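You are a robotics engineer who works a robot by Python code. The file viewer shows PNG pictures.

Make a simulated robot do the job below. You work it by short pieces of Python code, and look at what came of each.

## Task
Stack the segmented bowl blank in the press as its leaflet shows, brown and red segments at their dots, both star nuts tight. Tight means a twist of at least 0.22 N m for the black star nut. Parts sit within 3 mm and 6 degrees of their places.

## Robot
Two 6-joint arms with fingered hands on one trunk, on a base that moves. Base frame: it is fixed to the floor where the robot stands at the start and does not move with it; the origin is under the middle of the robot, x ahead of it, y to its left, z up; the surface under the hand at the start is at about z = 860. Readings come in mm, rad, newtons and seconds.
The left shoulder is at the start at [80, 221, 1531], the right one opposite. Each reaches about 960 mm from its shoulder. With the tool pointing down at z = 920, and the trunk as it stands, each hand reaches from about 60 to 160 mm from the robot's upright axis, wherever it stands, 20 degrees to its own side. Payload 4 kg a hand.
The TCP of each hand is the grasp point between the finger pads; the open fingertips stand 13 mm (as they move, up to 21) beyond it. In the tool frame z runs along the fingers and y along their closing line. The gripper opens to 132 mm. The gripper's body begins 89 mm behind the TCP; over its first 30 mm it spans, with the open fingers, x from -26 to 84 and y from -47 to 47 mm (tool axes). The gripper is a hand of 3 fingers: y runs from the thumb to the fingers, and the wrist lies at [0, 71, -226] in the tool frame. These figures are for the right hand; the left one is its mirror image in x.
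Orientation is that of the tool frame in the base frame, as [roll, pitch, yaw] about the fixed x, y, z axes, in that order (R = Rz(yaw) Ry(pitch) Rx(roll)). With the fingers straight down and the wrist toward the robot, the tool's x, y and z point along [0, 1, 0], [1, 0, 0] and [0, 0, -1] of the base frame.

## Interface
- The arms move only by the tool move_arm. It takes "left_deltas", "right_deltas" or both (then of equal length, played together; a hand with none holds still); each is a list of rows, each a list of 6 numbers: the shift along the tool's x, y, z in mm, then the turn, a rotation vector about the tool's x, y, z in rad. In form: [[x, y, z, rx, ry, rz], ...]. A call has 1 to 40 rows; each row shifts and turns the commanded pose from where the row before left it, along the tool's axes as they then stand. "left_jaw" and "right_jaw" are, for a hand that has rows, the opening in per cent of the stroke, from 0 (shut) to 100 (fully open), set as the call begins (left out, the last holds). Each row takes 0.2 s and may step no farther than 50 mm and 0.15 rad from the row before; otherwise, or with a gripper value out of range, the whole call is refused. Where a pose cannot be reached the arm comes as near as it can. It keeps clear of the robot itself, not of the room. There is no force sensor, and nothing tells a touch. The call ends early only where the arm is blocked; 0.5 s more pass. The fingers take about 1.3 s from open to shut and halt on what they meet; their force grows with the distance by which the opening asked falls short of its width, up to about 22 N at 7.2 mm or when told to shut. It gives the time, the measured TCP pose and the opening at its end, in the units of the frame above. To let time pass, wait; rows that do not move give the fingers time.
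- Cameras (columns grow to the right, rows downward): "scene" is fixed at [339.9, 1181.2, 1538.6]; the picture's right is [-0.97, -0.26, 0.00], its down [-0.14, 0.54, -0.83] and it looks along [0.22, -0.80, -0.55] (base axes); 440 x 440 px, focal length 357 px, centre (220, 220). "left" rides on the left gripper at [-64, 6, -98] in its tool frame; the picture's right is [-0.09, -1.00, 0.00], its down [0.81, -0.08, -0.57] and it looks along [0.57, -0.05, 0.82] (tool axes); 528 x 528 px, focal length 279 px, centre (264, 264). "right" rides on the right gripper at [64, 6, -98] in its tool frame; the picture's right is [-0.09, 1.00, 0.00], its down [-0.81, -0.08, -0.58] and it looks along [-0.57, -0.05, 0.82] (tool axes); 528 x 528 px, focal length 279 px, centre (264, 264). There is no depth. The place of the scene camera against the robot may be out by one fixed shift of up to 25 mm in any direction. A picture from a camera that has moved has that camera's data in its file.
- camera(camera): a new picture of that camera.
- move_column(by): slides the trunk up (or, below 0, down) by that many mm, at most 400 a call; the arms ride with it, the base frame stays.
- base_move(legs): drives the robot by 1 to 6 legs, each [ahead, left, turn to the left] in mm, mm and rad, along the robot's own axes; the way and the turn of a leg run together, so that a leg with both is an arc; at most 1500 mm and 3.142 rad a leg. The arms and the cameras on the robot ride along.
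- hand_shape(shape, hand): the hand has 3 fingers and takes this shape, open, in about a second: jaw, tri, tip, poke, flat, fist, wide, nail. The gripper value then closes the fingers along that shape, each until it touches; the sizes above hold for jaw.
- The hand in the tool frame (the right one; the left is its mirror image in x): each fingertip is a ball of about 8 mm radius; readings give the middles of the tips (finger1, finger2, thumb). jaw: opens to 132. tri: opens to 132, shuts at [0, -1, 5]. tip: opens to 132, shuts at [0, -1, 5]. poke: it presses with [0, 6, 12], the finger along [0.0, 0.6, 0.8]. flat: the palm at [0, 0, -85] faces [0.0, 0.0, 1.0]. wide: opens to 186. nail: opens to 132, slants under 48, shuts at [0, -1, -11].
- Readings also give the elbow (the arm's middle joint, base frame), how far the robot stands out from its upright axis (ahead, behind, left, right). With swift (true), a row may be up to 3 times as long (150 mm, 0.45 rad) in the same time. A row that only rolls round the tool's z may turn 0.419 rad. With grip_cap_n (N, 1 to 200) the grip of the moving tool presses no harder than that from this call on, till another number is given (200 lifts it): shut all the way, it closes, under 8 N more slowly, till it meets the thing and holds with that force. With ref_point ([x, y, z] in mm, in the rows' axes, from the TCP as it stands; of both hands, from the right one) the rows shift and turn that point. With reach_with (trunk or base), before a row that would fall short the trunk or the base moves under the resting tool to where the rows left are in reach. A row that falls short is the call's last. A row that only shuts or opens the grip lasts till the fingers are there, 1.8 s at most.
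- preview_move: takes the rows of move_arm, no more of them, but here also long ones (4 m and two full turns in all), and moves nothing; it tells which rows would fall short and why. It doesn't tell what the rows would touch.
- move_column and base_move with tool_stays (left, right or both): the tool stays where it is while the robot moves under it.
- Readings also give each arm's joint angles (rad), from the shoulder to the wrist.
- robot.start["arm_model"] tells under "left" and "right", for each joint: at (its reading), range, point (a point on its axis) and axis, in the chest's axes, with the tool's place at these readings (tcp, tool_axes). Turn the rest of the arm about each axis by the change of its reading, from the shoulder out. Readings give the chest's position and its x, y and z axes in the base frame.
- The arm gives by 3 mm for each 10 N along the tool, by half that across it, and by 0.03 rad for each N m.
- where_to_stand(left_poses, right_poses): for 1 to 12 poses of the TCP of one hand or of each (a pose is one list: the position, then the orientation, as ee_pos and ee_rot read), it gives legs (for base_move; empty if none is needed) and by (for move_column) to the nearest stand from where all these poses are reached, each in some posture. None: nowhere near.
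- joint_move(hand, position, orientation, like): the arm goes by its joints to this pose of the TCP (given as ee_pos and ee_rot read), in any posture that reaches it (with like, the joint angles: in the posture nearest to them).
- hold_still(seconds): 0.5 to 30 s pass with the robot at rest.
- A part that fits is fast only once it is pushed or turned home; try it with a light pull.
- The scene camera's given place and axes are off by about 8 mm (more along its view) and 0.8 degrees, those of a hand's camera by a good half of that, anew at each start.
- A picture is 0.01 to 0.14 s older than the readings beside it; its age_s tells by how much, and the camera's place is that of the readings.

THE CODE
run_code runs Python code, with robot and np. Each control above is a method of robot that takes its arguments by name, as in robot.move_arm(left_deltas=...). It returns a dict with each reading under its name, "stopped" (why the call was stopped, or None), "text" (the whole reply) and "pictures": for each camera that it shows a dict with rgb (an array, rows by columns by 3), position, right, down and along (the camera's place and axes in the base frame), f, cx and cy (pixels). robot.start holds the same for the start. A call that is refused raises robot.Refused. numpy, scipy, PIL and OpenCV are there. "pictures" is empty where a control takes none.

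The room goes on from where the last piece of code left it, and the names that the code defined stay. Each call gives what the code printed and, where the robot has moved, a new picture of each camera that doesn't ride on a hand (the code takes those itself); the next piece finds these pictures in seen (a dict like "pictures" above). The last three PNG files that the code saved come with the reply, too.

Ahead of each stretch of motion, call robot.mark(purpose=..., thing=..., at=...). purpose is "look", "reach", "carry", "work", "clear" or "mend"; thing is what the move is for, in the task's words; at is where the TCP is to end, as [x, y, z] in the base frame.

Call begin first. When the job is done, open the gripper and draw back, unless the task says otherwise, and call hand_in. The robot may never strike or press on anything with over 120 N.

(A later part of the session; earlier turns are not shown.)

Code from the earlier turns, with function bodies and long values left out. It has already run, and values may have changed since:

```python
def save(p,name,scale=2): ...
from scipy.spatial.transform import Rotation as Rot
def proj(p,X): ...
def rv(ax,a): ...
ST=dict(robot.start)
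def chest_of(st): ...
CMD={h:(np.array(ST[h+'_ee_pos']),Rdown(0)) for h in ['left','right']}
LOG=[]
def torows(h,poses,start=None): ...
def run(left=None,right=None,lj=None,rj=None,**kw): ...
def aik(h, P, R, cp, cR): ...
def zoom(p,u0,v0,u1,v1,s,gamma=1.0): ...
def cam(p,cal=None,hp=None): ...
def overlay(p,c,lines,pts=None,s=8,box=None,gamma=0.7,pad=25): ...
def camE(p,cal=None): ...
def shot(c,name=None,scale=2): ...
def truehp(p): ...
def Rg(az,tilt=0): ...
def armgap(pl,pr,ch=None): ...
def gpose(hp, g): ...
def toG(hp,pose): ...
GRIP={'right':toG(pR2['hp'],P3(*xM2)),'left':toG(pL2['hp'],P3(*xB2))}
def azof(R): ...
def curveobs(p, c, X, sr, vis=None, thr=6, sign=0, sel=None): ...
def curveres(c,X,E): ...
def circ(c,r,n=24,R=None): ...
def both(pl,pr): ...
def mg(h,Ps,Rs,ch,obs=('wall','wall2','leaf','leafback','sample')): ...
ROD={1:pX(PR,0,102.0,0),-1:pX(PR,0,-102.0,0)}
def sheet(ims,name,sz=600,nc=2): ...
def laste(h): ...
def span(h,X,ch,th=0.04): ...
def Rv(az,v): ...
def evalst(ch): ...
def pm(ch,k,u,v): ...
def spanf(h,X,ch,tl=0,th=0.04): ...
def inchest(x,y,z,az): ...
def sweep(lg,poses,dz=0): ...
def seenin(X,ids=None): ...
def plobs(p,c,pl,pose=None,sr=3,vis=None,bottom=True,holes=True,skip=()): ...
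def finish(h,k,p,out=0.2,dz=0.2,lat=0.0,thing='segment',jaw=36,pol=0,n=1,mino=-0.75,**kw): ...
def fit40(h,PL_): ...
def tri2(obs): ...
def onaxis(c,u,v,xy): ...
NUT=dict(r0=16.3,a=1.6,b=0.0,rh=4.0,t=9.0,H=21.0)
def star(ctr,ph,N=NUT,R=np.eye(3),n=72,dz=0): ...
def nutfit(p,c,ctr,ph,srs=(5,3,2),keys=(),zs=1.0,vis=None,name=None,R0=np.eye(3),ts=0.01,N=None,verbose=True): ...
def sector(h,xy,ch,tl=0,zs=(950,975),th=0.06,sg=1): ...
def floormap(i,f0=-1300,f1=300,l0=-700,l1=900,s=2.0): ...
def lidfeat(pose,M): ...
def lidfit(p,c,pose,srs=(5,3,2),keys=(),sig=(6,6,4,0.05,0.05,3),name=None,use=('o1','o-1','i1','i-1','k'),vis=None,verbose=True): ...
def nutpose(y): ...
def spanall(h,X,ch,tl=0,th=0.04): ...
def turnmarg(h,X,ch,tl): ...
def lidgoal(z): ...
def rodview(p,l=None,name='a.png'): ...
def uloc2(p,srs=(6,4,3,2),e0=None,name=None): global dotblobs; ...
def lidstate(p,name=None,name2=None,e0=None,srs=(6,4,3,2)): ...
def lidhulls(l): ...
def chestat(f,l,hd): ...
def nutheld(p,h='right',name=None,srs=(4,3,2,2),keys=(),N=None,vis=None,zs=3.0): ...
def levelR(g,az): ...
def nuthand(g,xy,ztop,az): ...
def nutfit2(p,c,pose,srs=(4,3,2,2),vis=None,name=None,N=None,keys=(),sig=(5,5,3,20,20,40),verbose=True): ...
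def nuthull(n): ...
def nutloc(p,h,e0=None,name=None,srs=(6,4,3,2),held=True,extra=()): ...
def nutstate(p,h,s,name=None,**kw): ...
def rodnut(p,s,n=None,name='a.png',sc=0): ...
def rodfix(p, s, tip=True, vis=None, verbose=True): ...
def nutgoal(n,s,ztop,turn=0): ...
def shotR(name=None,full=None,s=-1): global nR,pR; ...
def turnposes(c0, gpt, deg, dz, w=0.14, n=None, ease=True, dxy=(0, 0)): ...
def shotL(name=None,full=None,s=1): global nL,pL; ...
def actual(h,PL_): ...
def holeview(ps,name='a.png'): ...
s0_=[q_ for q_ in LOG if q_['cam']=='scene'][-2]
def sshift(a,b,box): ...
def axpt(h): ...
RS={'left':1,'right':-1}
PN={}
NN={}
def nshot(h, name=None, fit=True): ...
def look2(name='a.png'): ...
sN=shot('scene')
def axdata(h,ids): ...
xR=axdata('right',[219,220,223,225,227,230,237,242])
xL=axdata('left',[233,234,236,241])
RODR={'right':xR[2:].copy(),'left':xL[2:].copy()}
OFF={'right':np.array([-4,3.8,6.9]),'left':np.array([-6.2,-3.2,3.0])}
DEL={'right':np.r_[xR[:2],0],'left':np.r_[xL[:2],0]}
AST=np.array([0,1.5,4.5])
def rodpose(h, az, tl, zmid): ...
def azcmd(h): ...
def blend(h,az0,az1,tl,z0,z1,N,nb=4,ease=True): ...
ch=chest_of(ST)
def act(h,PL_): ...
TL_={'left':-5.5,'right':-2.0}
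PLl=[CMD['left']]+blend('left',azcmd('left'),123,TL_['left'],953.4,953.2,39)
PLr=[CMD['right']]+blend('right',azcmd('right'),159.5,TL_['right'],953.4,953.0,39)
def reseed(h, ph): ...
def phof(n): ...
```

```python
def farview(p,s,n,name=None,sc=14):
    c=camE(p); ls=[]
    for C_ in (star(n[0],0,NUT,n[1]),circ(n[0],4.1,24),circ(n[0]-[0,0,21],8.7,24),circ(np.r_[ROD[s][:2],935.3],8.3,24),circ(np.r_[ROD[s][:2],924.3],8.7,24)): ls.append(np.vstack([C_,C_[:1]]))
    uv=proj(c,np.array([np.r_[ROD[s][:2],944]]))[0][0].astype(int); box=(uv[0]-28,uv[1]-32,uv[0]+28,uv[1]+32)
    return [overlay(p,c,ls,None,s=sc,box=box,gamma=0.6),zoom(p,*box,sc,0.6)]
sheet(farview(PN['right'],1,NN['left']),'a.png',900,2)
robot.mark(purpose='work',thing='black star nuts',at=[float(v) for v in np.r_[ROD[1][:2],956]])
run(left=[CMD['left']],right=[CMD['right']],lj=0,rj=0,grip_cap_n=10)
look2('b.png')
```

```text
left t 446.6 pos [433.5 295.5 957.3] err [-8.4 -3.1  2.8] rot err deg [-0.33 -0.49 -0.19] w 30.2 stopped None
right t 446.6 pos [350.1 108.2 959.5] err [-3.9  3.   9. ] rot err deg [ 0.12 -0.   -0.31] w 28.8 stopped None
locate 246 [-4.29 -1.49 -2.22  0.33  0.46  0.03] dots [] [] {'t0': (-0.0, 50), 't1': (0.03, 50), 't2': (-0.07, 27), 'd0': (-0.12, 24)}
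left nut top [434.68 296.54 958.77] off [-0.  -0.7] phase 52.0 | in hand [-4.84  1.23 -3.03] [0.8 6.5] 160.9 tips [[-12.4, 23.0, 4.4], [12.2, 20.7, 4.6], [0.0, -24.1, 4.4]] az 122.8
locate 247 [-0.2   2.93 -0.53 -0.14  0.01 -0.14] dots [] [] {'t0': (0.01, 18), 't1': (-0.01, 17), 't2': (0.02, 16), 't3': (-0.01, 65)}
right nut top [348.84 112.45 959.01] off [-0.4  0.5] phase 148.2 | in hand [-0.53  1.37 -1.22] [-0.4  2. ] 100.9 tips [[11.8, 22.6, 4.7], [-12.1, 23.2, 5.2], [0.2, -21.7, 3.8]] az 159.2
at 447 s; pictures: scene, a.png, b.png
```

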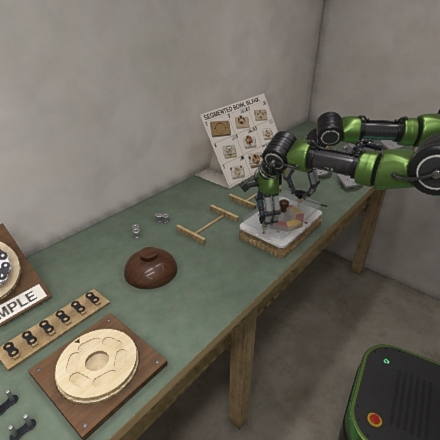

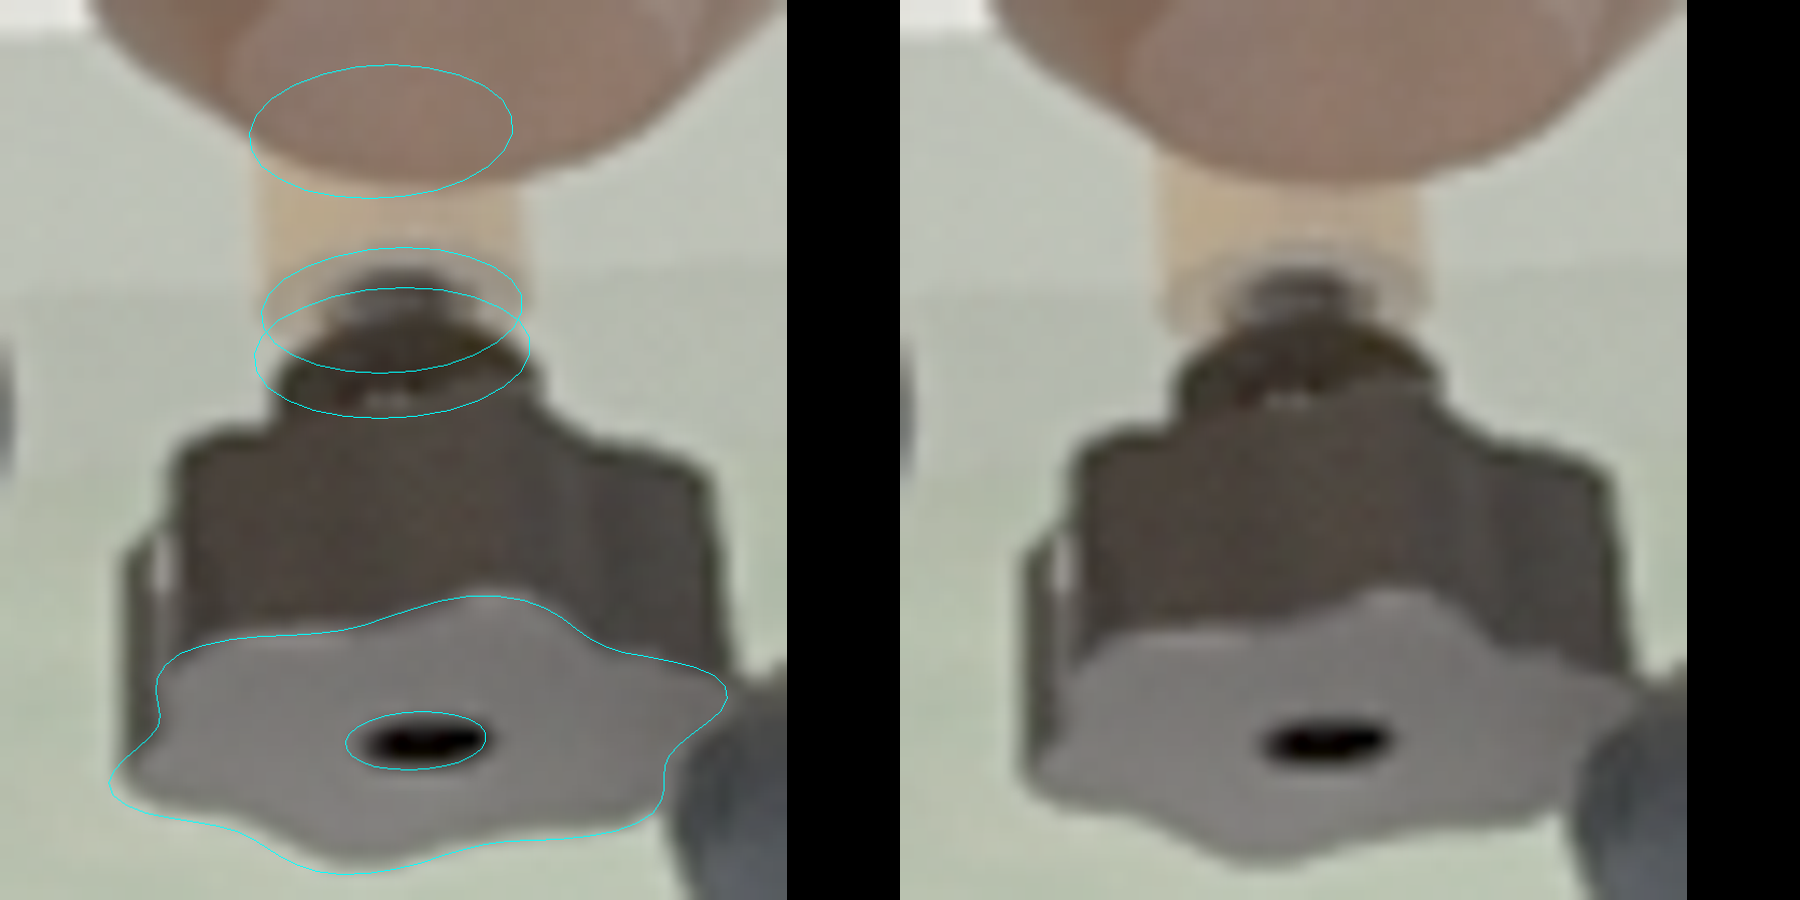

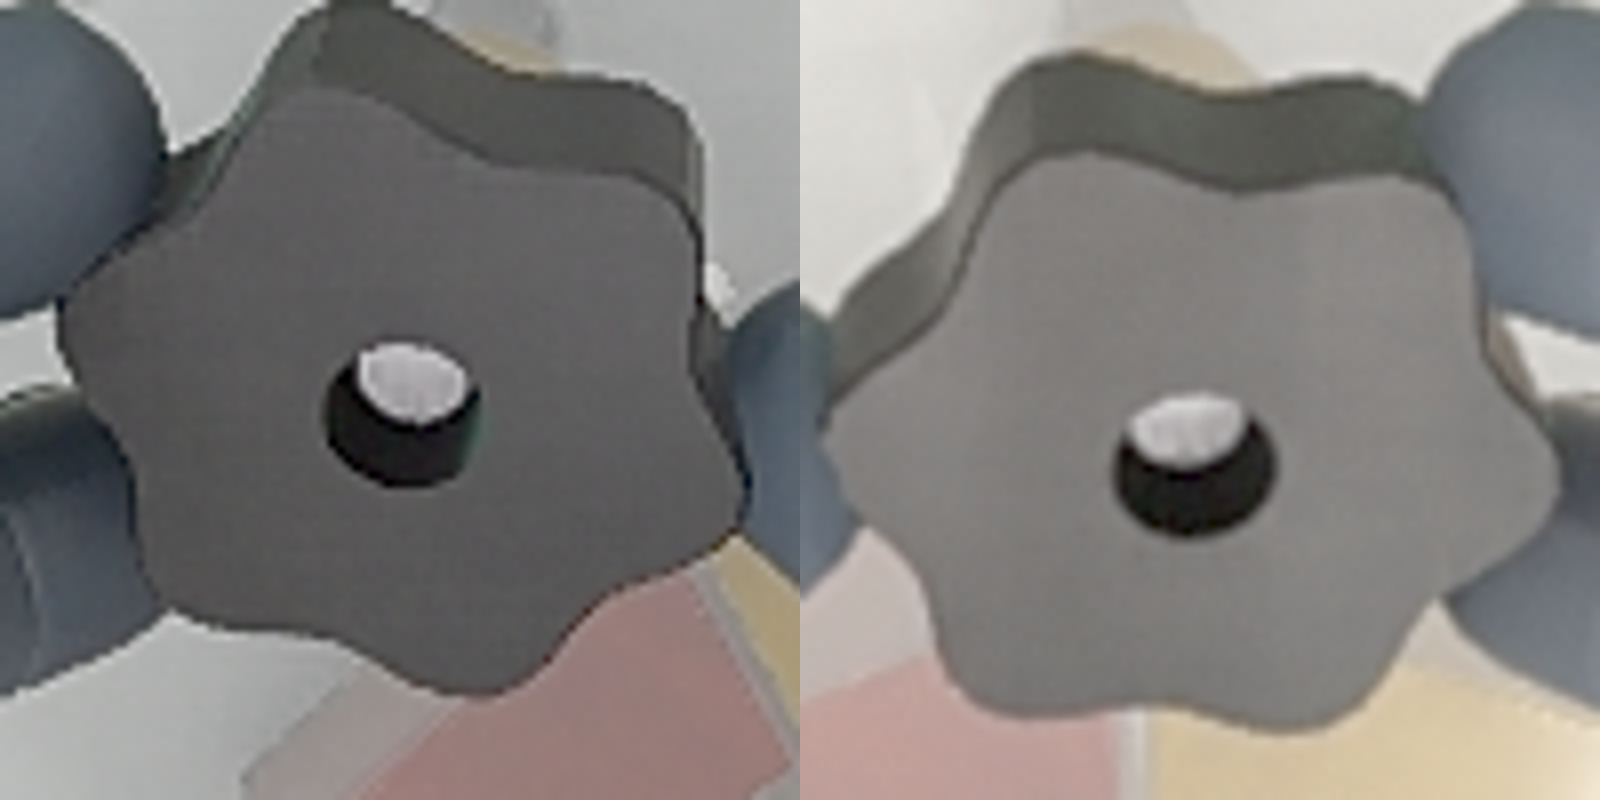

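```python
def stroke(h,az1,N=None,nb=11,pitch=1.25):
    global AST
    keep=AST; g=GRIP[h]; a=g[0]-6*g[1][:,2]+DEL[h]; az0=azcmd(h)
    if az0<az1: az0+=360
    c0=CMD[h]; AST=np.r_[a[:2],keep[2]]; z0=(c0[0]+OFF[h]+c0[1]@AST)[2]
    N=N or int(np.ceil(np.radians(az0-az1)/0.147+1))
    try: return blend(h,az0,az1,TL_[h],z0,z0-pitch*(az0-az1)/360,N,min(nb,N))
    finally: AST=keep
def chk(PLl,PLr):
    ch=chest_of(ST); print('margins',[mg(h,*map(np.array,zip(*act(h,P_))),ch).min().round(2) for h,P_ in (('left',PLl),('right',PLr))],'steps',[np.linalg.norm(np.array(torows(h,P_))[:,3:],axis=1).max().round(3) for h,P_ in (('left',PLl),('right',PLr))]); return both(PLl,PLr)
TURN={'left':320.,'right':213.}; HIST=[]
def dostroke(al,ar,**kw):
    PLl=stroke('left',al); PLr=stroke('right',ar); N=max(len(PLl),len(PLr))
    if abs(len(PLl)-len(PLr))<6: PLl=stroke('left',al,N); PLr=stroke('right',ar,N)
    if not chk(PLl,PLr): return
    a0={h:azcmd(h) for h in CMD}; g0={h:np.degrees(np.arctan2(GRIP[h][1][1,0],GRIP[h][1][0,0])) for h in CMD}
    robot.mark(purpose='work',thing='black star nuts',at=[float(v) for v in np.r_[ROD[1][:2],CMD['left'][0][2]+2]])
    run(left=PLl,right=PLr,**kw); look2()
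    for h in CMD:
        d=(a0[h]-azcmd(h))%360; sl=(g0[h]-np.degrees(np.arctan2(GRIP[h][1][1,0],GRIP[h][1][0,0]))+180)%360-180; TURN[h]+=d-sl; HIST.append((h,TURN[h],NN[h][0][2])); print(h,'hand turned',round(d,1),'slip',round(sl,1),'total',round(TURN[h]),'top',NN[h][0][2].round(2))
dostroke(-185,-166)
save(PN['left'],'b.png',2); save(PN['right'],'c.png',2)
```

```text
margins [np.float64(0.11), np.float64(0.08)] steps [np.float64(0.138), np.float64(0.146)]
rows 40 arm gap 44.0 every row is in reach
left t 455.2 pos [436.  296.3 955.1] err [-6.4 -1.6  1.6] rot err deg [-0.06 -0.65 -0.05] w 31.1 stopped None
right t 455.2 pos [350.5 110.4 958.3] err [-5.   4.6  8.9] rot err deg [ 0.5  -0.13 -0.61] w 28.2 stopped None
locate 248 [-1.18 -5.78 -0.47  0.39 -0.04  0.15] dots [] [] {'t0': (-0.06, 29), 't1': (0.03, 63), 't2': (-0.07, 23), 't3': (0.23, 6), 'd0': (-0.57, 20)}
left nut top [433.77 296.35 958.23] off [-0.9 -0.9] phase 105.8 | in hand [-3.68  0.06 -2.62] [-0.5  5. ] 159.3 tips [[-12.1, 21.1, 3.8], [11.4, 19.8, 5.1], [0.1, -25.2, 3.5]] az 174.8
locate 249 [-0.87  0.87  0.06 -0.1   0.11 -0.01] dots [] [] {'t0': (0.01, 64), 't2': (-0.01, 24), 't3': (-0.0, 45)}
right nut top [348.7  112.45 957.9 ] off [-0.6  0.5] phase -176.5 | in hand [ 0.07  1.21 -0.72] [-0.7  1.8] 99.8 tips [[11.8, 22.6, 4.7], [-11.9, 22.0, 6.3], [0.2, -21.7, 3.8]] az -166.7
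left hand turned 308.0 slip 1.6 total 626 top 958.23
right hand turned 325.5 slip 1.1 total 537 top 957.9
at 455 s; pictures: scene, a.png, b.png, c.png
```

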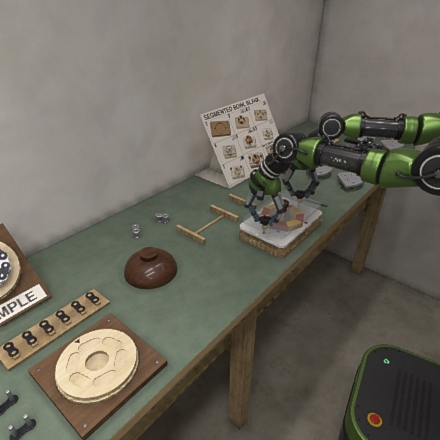

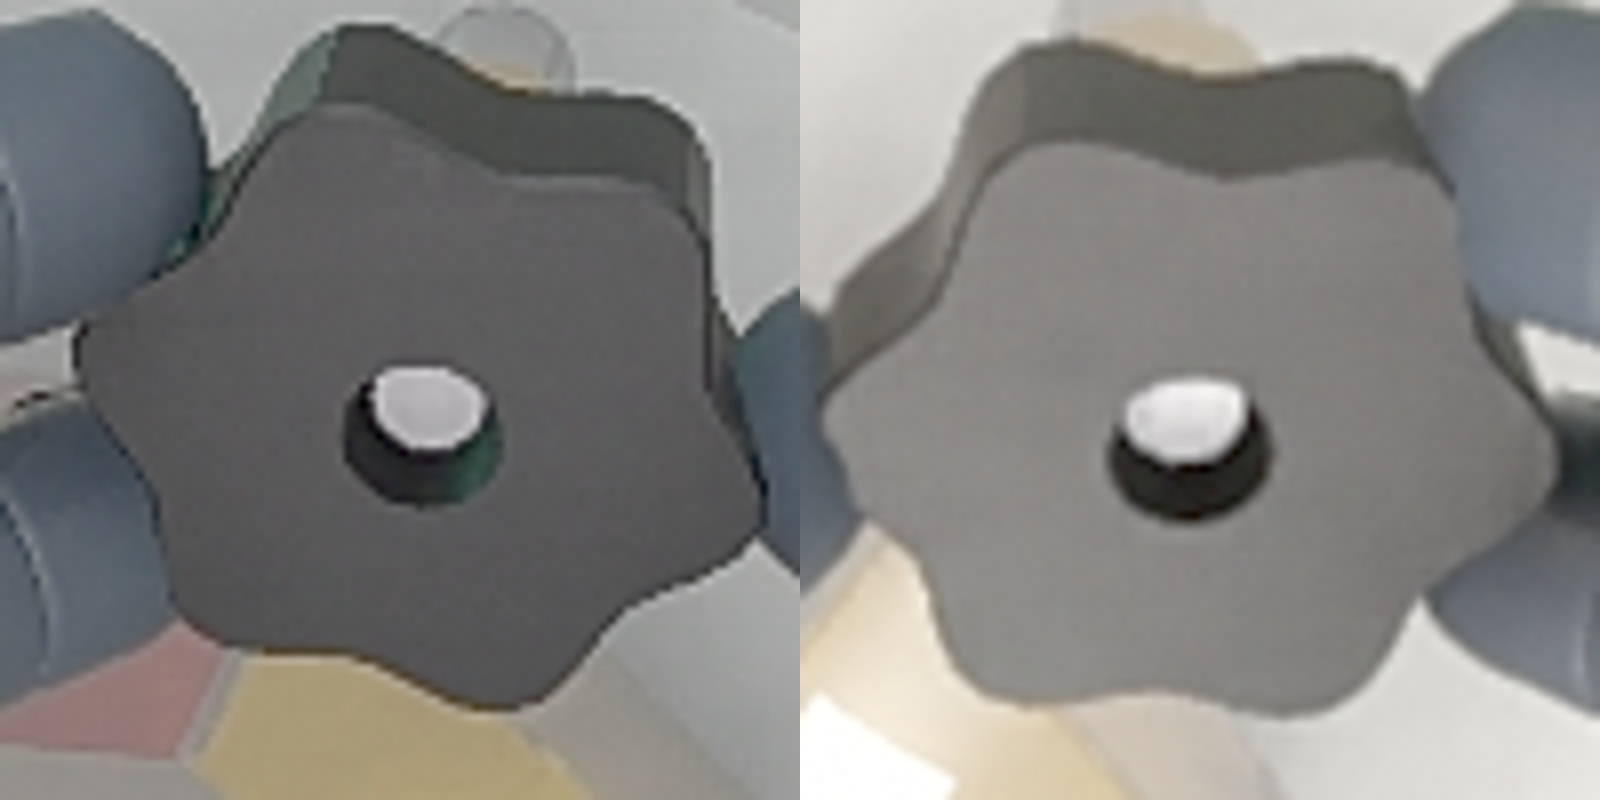

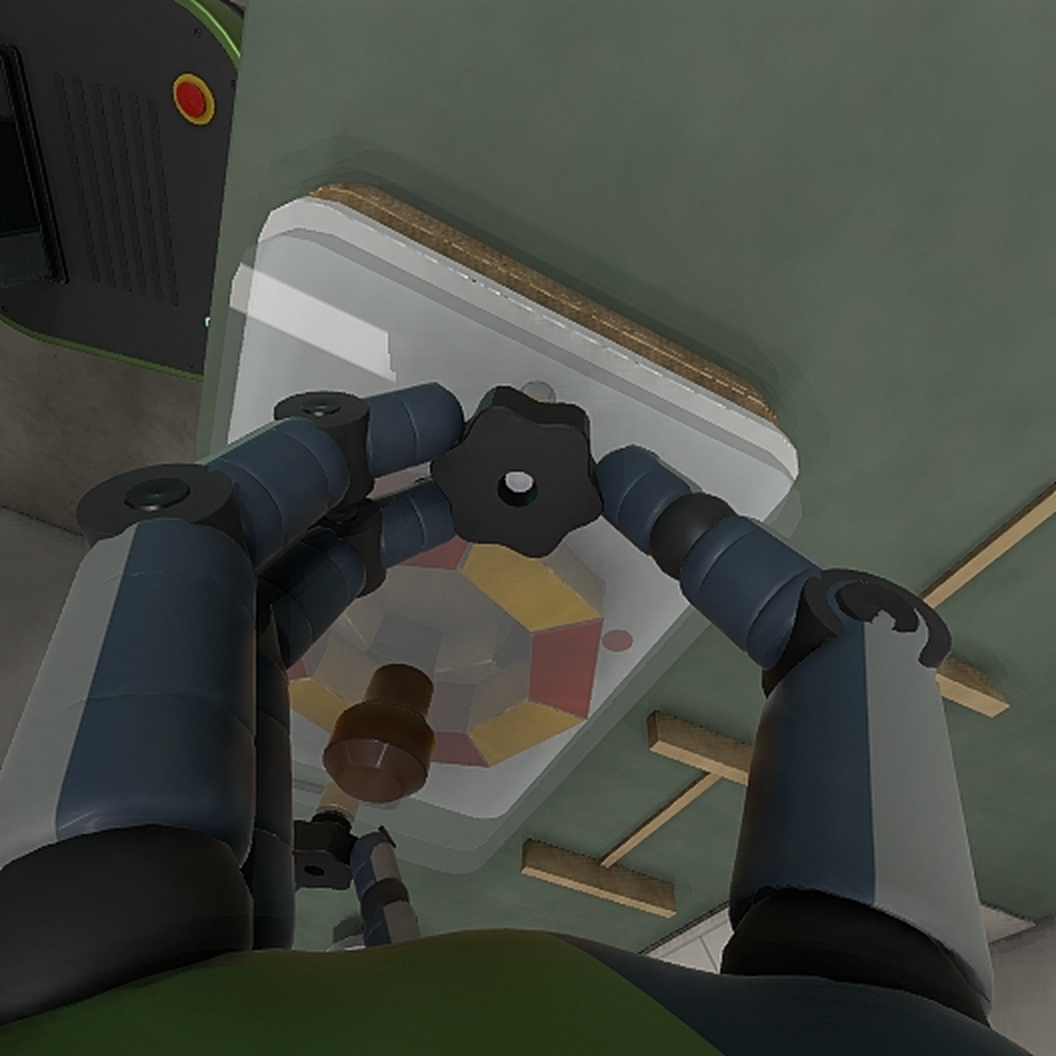

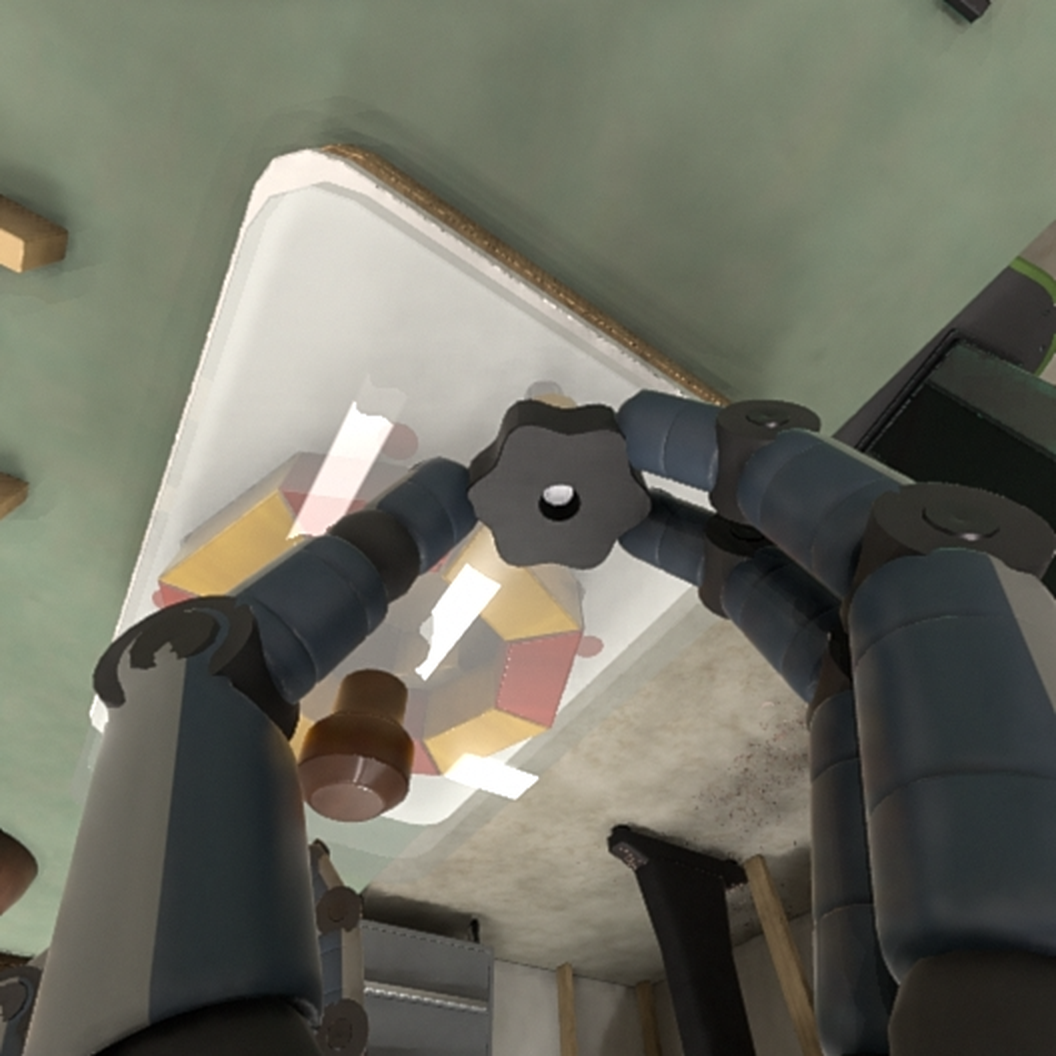

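```python
def regrip(al,ar,cap=10,close=True):
    PL_={}
    for h,a1 in (('left',al),('right',ar)):
        a0=azcmd(h); a0=a0-360 if a0>a1-20 else a0
        z0=(CMD[h][0]+OFF[h]+CMD[h][1]@AST)[2]; g=GRIP[h]; dz=(-1.6-g[0][2])   # bring the nut's top to 1.6 mm above the TCP
        PL_[h]=(a0,a1,z0,z0+0.7*dz)
    N=int(np.ceil(max(np.radians(v[1]-v[0]) for v in PL_.values())/0.1495+1))
    PL_={h:[CMD[h]]+blend(h,v[0],v[1],TL_[h],v[2],v[3],N) for h,v in PL_.items()}
    if not chk(PL_['left'],PL_['right']) or N>39: print('not run',N); return
    robot.mark(purpose='reach',thing='black star nuts',at=[float(v) for v in np.r_[ROD[1][:2],PL_['left'][-1][0][2]+2]])
    run(left=PL_['left'],right=PL_['right'],lj=54/1.86,rj=54/1.32)
    for h in CMD: reseed(h,phof(NN[h]))
    look2('b.png'); far()
    if close:
        robot.mark(purpose='work',thing='black star nuts',at=[float(v) for v in np.r_[ROD[1][:2],CMD['left'][0][2]+2]])
        run(left=[CMD['left']],right=[CMD['right']],lj=0,rj=0,grip_cap_n=cap); look2('a.png')
def far(name='c.png'): sheet([farview(PN['right'],1,NN['left'])[0],farview(PN['left'],-1,NN['right'])[0]],name,900,2)
far('d.png')
regrip(139,158.5)
```

```text
margins [np.float64(0.1), np.float64(0.09)] steps [np.float64(0.149), np.float64(0.149)]
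rows 40 arm gap 41.0 every row is in reach
left t 464.5 pos [432.3 296.6 956.6] err [-10.   -2.3   2.4] rot err deg [-0.18 -0.03  0.19] w 54.3 stopped None
right t 464.5 pos [348.5 106.3 958.5] err [-5.5  1.1  9.7] rot err deg [-0.22 -0.24 -0.51] w 54.3 stopped None
locate 250 [-3.75 -2.92 -0.28  0.47 -0.04  0.01] dots [] [] {'t0': (-0.03, 26), 't1': (0.0, 63), 't2': (-0.15, 20), 't3': (0.26, 9)}
left nut top [429.6  295.98 956.98] off [-5.1 -1.2] phase 113.5 | in hand [-2.06  1.41 -1.67] [10.1 18.2] 116.1 tips [[-12.0, 35.0, 5.9], [12.6, 34.9, 5.1], [-0.1, -35.9, 4.2]] az 139.1
locate 251 [-1.53  3.44 -1.57 -0.05  0.04  0.02] dots [] [] {'t0': (0.01, 31), 't1': (-0.02, 16), 't2': (0.05, 19), 't3': (0.04, 64)}
right nut top [348.75 112.26 958.14] off [-0.5  0.3] phase -176.3 | in hand [-2.41 -0.33 -0.11] [-0.8  1.5] 64.2 tips [[12.3, 33.7, 5.2], [-11.9, 36.4, 5.5], [-0.4, -35.7, 3.7]] az 157.9
left t 466.7 pos [432.  296.5 956.6] err [-10.3  -2.4   2.4] rot err deg [-0.18 -0.03  0.19] w 27.8 stopped None
right t 466.7 pos [348.3 106.3 958.5] err [-5.7  1.1  9.7] rot err deg [-0.17 -0.26 -0.51] w 29.2 stopped None
locate 252 [-3.08 -1.04 -0.49  0.16 -0.04  0.09] dots [] [] {'t0': (-0.03, 29), 't1': (0.02, 54), 't2': (-0.07, 13), 't3': (0.1, 7)}
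left nut top [429.66 296.8  954.06] off [-5.  -0.4] phase 112.8 | in hand [-1.18  0.75  0.99] [ 6.  17.8] 116.8 tips [[-12.5, 19.7, 5.5], [12.2, 17.8, 4.6], [-0.2, -25.5, 3.5]] az 139.1
locate 253 [-1.55  3.47 -1.48 -0.06  0.06  0.01] dots [] [] {'t0': (0.03, 21), 't1': (-0.06, 16), 't2': (0.06, 15), 't3': (0.04, 64)}
right nut top [348.83 112.55 957.69] off [-0.4  0.6] phase -176.9 | in hand [-2.78 -0.51  0.41] [-0.3  1.9] 64.7 tips [[12.6, 19.9, 4.5], [-12.5, 22.6, 5.2], [0.0, -23.3, 3.1]] az 157.9
at 467 s; pictures: scene, b.png, c.png, a.png
```

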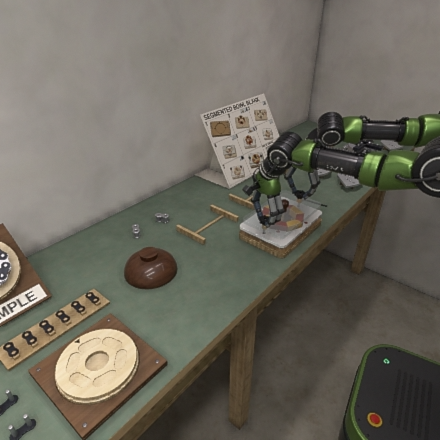

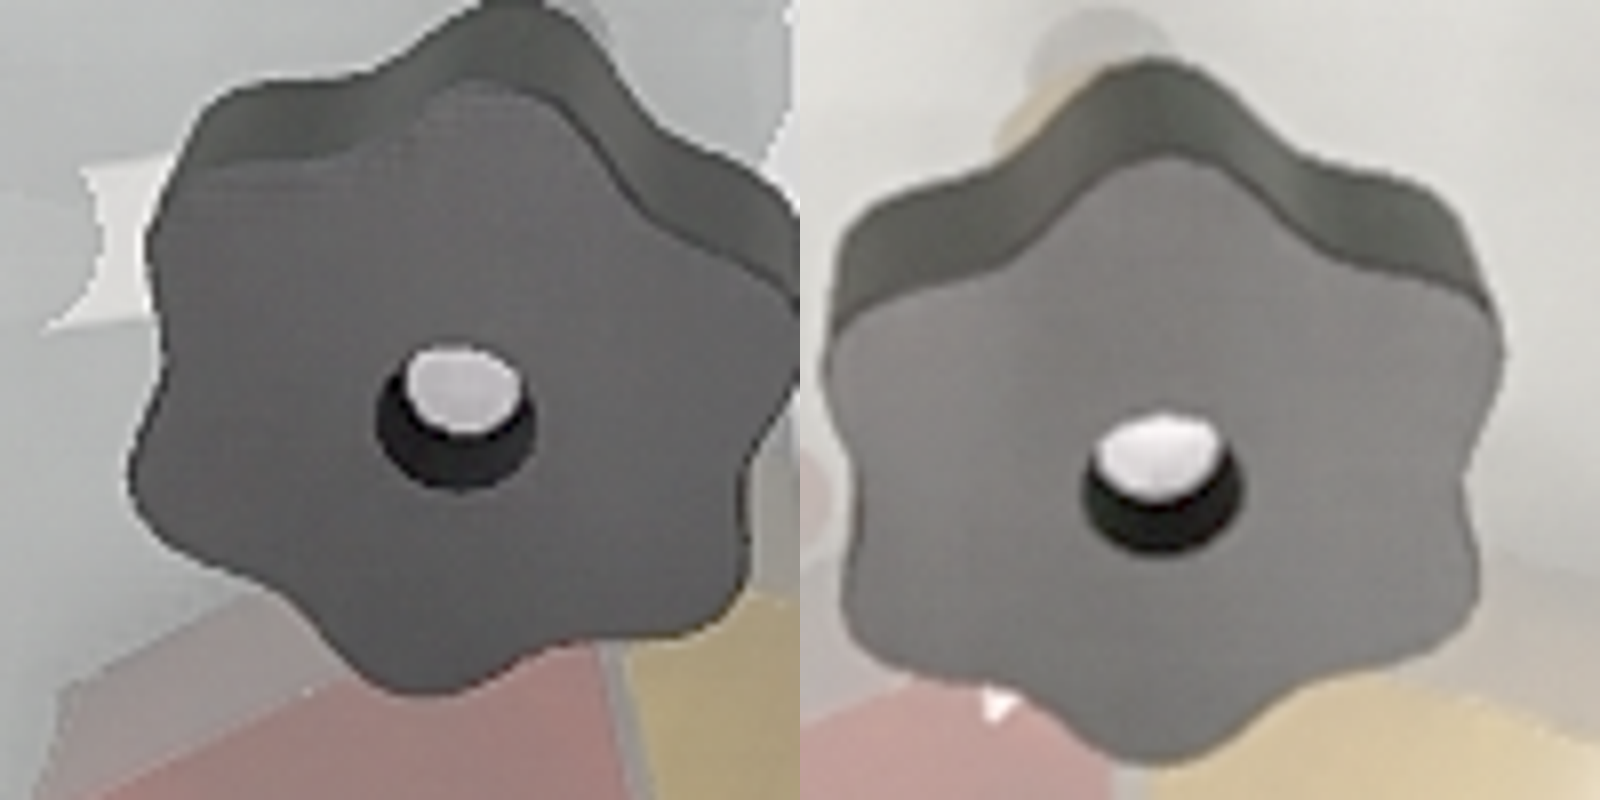

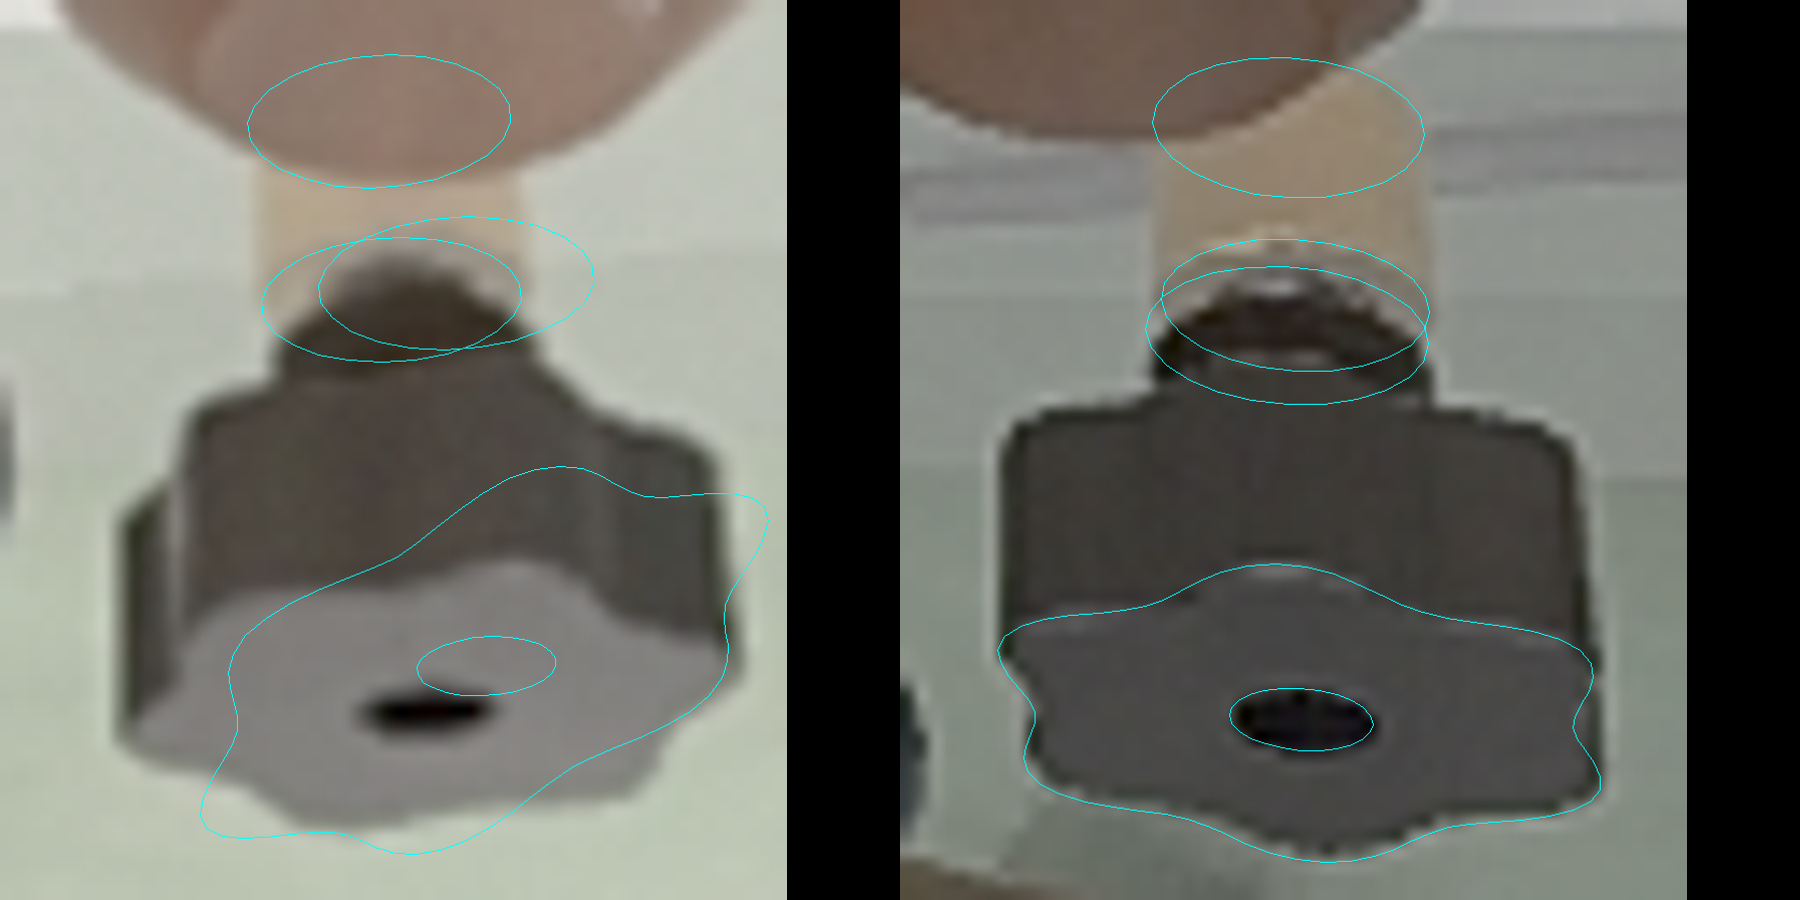

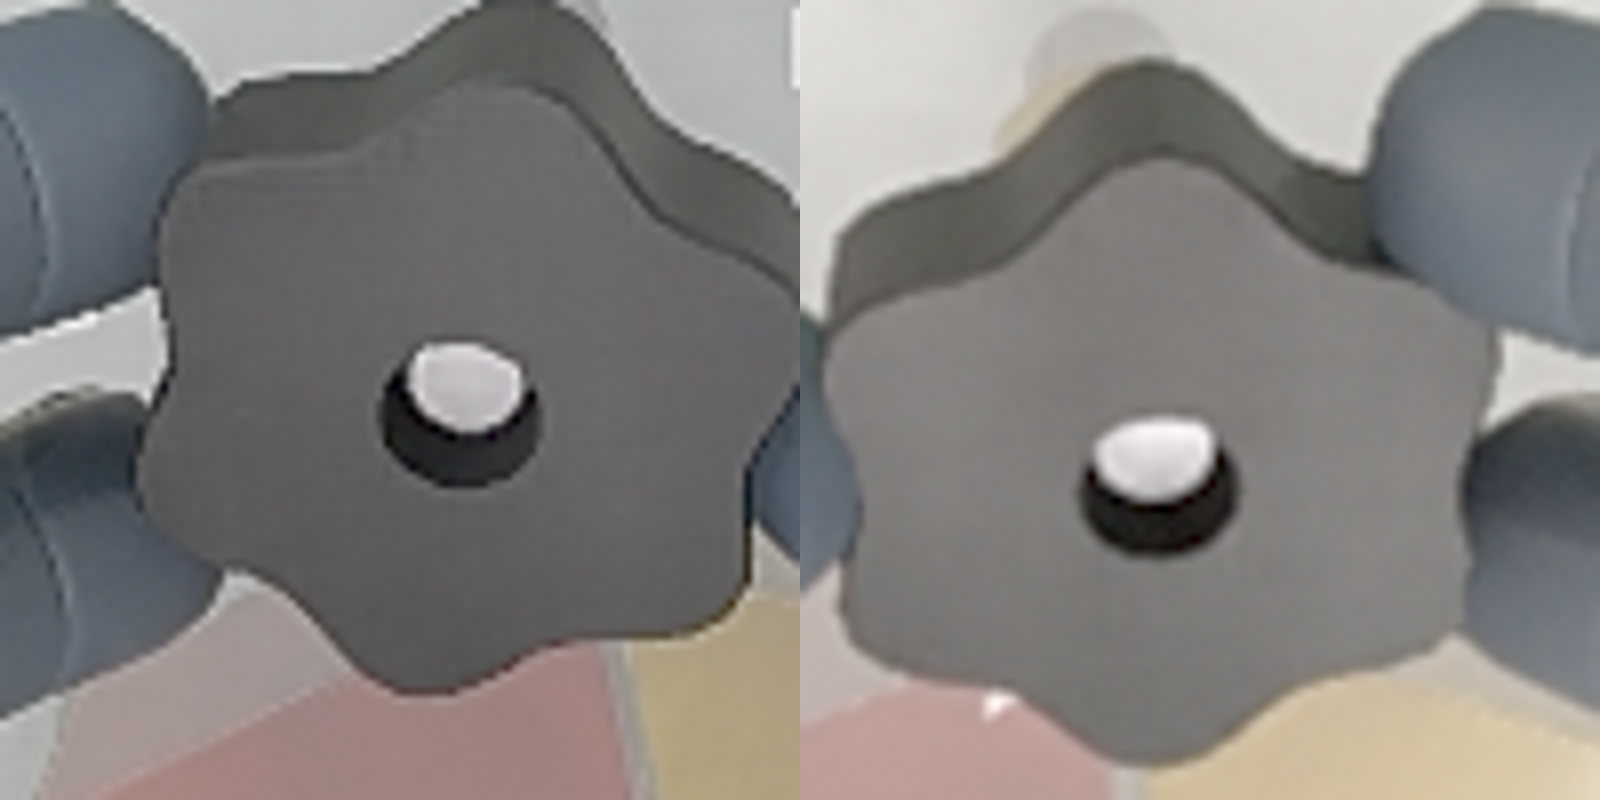

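```python
def nutscore(p,c,n):
    T_=star(n[0],0,NUT,n[1]); H_=circ(n[0],NUT['rh'],24,n[1]); B_=star(n[0],0,NUT,n[1],dz=-12); t=np.roll(T_,-1,0)-np.roll(T_,1,0); nn=np.c_[t[:,1],-t[:,0],0*t[:,0]]; nn/=np.linalg.norm(nn,axis=1)[:,None]; v=c['position']-T_; v/=np.linalg.norm(v,axis=1)[:,None]; fc=(nn*v).sum(1); s=0
    for X,sel,sg in ((T_,fc<-0.02,0),(H_,None,1),(B_,fc>0.25,1)):
        E=curveobs(p,c,X,2,None,3,sg,sel=sel)
        if len(E): s+=(np.abs(curveres(c,X,E))<0.7).sum()
    return s
def nutfind(p,h,ph=None):
    c=cam(p); n0=gpose(p['hp'],GRIP[h]); ph=phof(n0) if ph is None else ph; cand=[]
    for k,(dx,dy,dp) in enumerate([(0,0,0)]+[(3*np.cos(a),3*np.sin(a),0) for a in np.arange(6)*np.pi/3]+[(0,0,d) for d in (-12,12,24,-24)]):
        n=nutfit2(p,c,(n0[0]+[dx,dy,0],rv([0,0,1],np.radians(ph+dp))),srs=(6,4,3,2),sig=(5,5,1.5,0.3,0.3,30),verbose=False); cand.append((nutscore(p,c,n),n))
        if cand[-1][0]>=58: break
    sc,n=max(cand,key=lambda t:t[0]); n=nutfit2(p,c,n,srs=(2,2),sig=(5,5,3,1,1,30),verbose=False); return n,nutscore(p,c,n)
def nshot(h,name=None,p=None):
    p=p or shot(h); s=RS[h]; n,sc=nutfind(p,h); GRIP[h]=g=toG(p['hp'],n)
    e0=np.r_[(ROD[s]-n[0])[:2],-0.6,0,0,0]; keep=sys.stdout; sys.stdout=io.StringIO()
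    try: nutloc(p,h,e0=e0,srs=(4,3,2),name=name)
    finally: sys.stdout=keep
    n=gpose(truehp(p),g); PN[h]=p; NN[h]=n
    print(h,p['id'],'score',sc,'top',n[0][2].round(2),'off',(n[0]-ROD[s])[:2].round(1),'e',p['e'][:3].round(1),'phase',phof(n).round(1),'| in hand',g[0].round(2),np.degrees(g[1][:2,2]).round(1),np.degrees(np.arctan2(g[1][1,0],g[1][0,0])).round(1),'tips',p['st'][h+'_fingertips'],'az',azof(p['hp'][1]).round(1))
    return p
import sys,io
reseed('left',105.8); nshot('left',p=LOG[250]); nshot('left',p=LOG[252]); nshot('right',p=LOG[253])
for h in CMD:
    g=GRIP[h]; a=g[0]-6*g[1][:,2]+DEL[h]; X=CMD[h][0]+OFF[h]+CMD[h][1]@a; print(h,'true axis in tool',a.round(1),'axis by command minus rod',(X[:2]-RODR[h]).round(1))
```

```text
left 250 score 79 top 958.63 off [-0.7 -0.9] e [-3.7 -2.9 -0.3] phase 105.4 | in hand [-5.21 -1.52 -3.6 ] [1.3 5.7] 123.8 tips [[-12.0, 35.0, 5.9], [12.6, 34.9, 5.1], [-0.1, -35.9, 4.2]] az 139.1
left 252 score 75 top 958.29 off [-1.  -0.9] e [-3.9 -2.7 -0.2] phase 105.4 | in hand [-5.28 -1.71 -3.25] [0.6 6.1] 123.8 tips [[-12.5, 19.7, 5.5], [12.2, 17.8, 4.6], [-0.2, -25.5, 3.5]] az 139.1
right 253 score 75 top 957.65 off [-0.4  0.6] e [-1.6  3.5 -1.5] phase -176.8 | in hand [-2.8  -0.51  0.44] [-0.2  1.9] 64.7 tips [[12.6, 19.9, 4.5], [-12.5, 22.6, 5.2], [0.0, -23.3, 3.1]] az 157.9
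left true axis in tool [-2.6 -1.5  2.7] axis by command minus rod [ 4.1 -0.2]
right true axis in tool [-3.   0.9  6.4] axis by command minus rod [1.6 2.6]
at 467 s; pictures: none, as the robot has not moved
```

```python
def adapt(k=0.5):
    for h in CMD:
        g=GRIP[h]; a=g[0]-6*g[1][:,2]+DEL[h]; X=CMD[h][0]+OFF[h]+CMD[h][1]@a; d=X[:2]-RODR[h]; OFF[h]=OFF[h]-k*np.r_[d,0]; print(h,'off',d.round(1),'->OFF',OFF[h].round(1))
adapt(0.5)
dostroke(-184,-166)
far('b.png'); save(PN['left'],'c.png',2)
```

```text
left off [ 4.1 -0.2] ->OFF [-8.2 -3.1  3. ]
right off [1.6 2.6] ->OFF [-4.8  2.5  6.9]
margins [np.float64(0.06), np.float64(0.08)] steps [np.float64(0.145), np.float64(0.145)]
rows 40 arm gap 39.0 every row is in reach
left t 475.3 pos [433.8 295.6 953.9] err [-7.8 -2.   0.8] rot err deg [ 0.09 -0.37  0.09] w 27.0 stopped None
right t 475.3 pos [350.6 106.4 957.8] err [-4.4  2.  10.1] rot err deg [-0.01  0.04 -0.72] w 27.8 stopped None
left 254 score 72 top 957.11 off [-1.  -0.9] e [-2.3 -3.8 -1.2] phase 140.5 | in hand [-5.87 -2.04 -3.65] [0.7 5.5] 125.8 tips [[-11.6, 19.7, 5.2], [11.9, 15.7, 3.6], [-0.2, -25.5, 3.5]] az 176.2
right 255 score 71 top 956.55 off [-0.6  0.5] e [-1.4  1.  -0.8] phase -143.0 | in hand [-3.81 -0.39  0.84] [-0.1  2.3] 66.2 tips [[12.5, 18.2, 4.8], [-12.2, 21.8, 4.7], [0.2, -22.1, 3.4]] az -166.7
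left hand turned 323.0 slip -2.0 total 951 top 957.11
right hand turned 324.5 slip -1.5 total 863 top 956.55
at 475 s; pictures: scene, a.png, b.png, c.png
```

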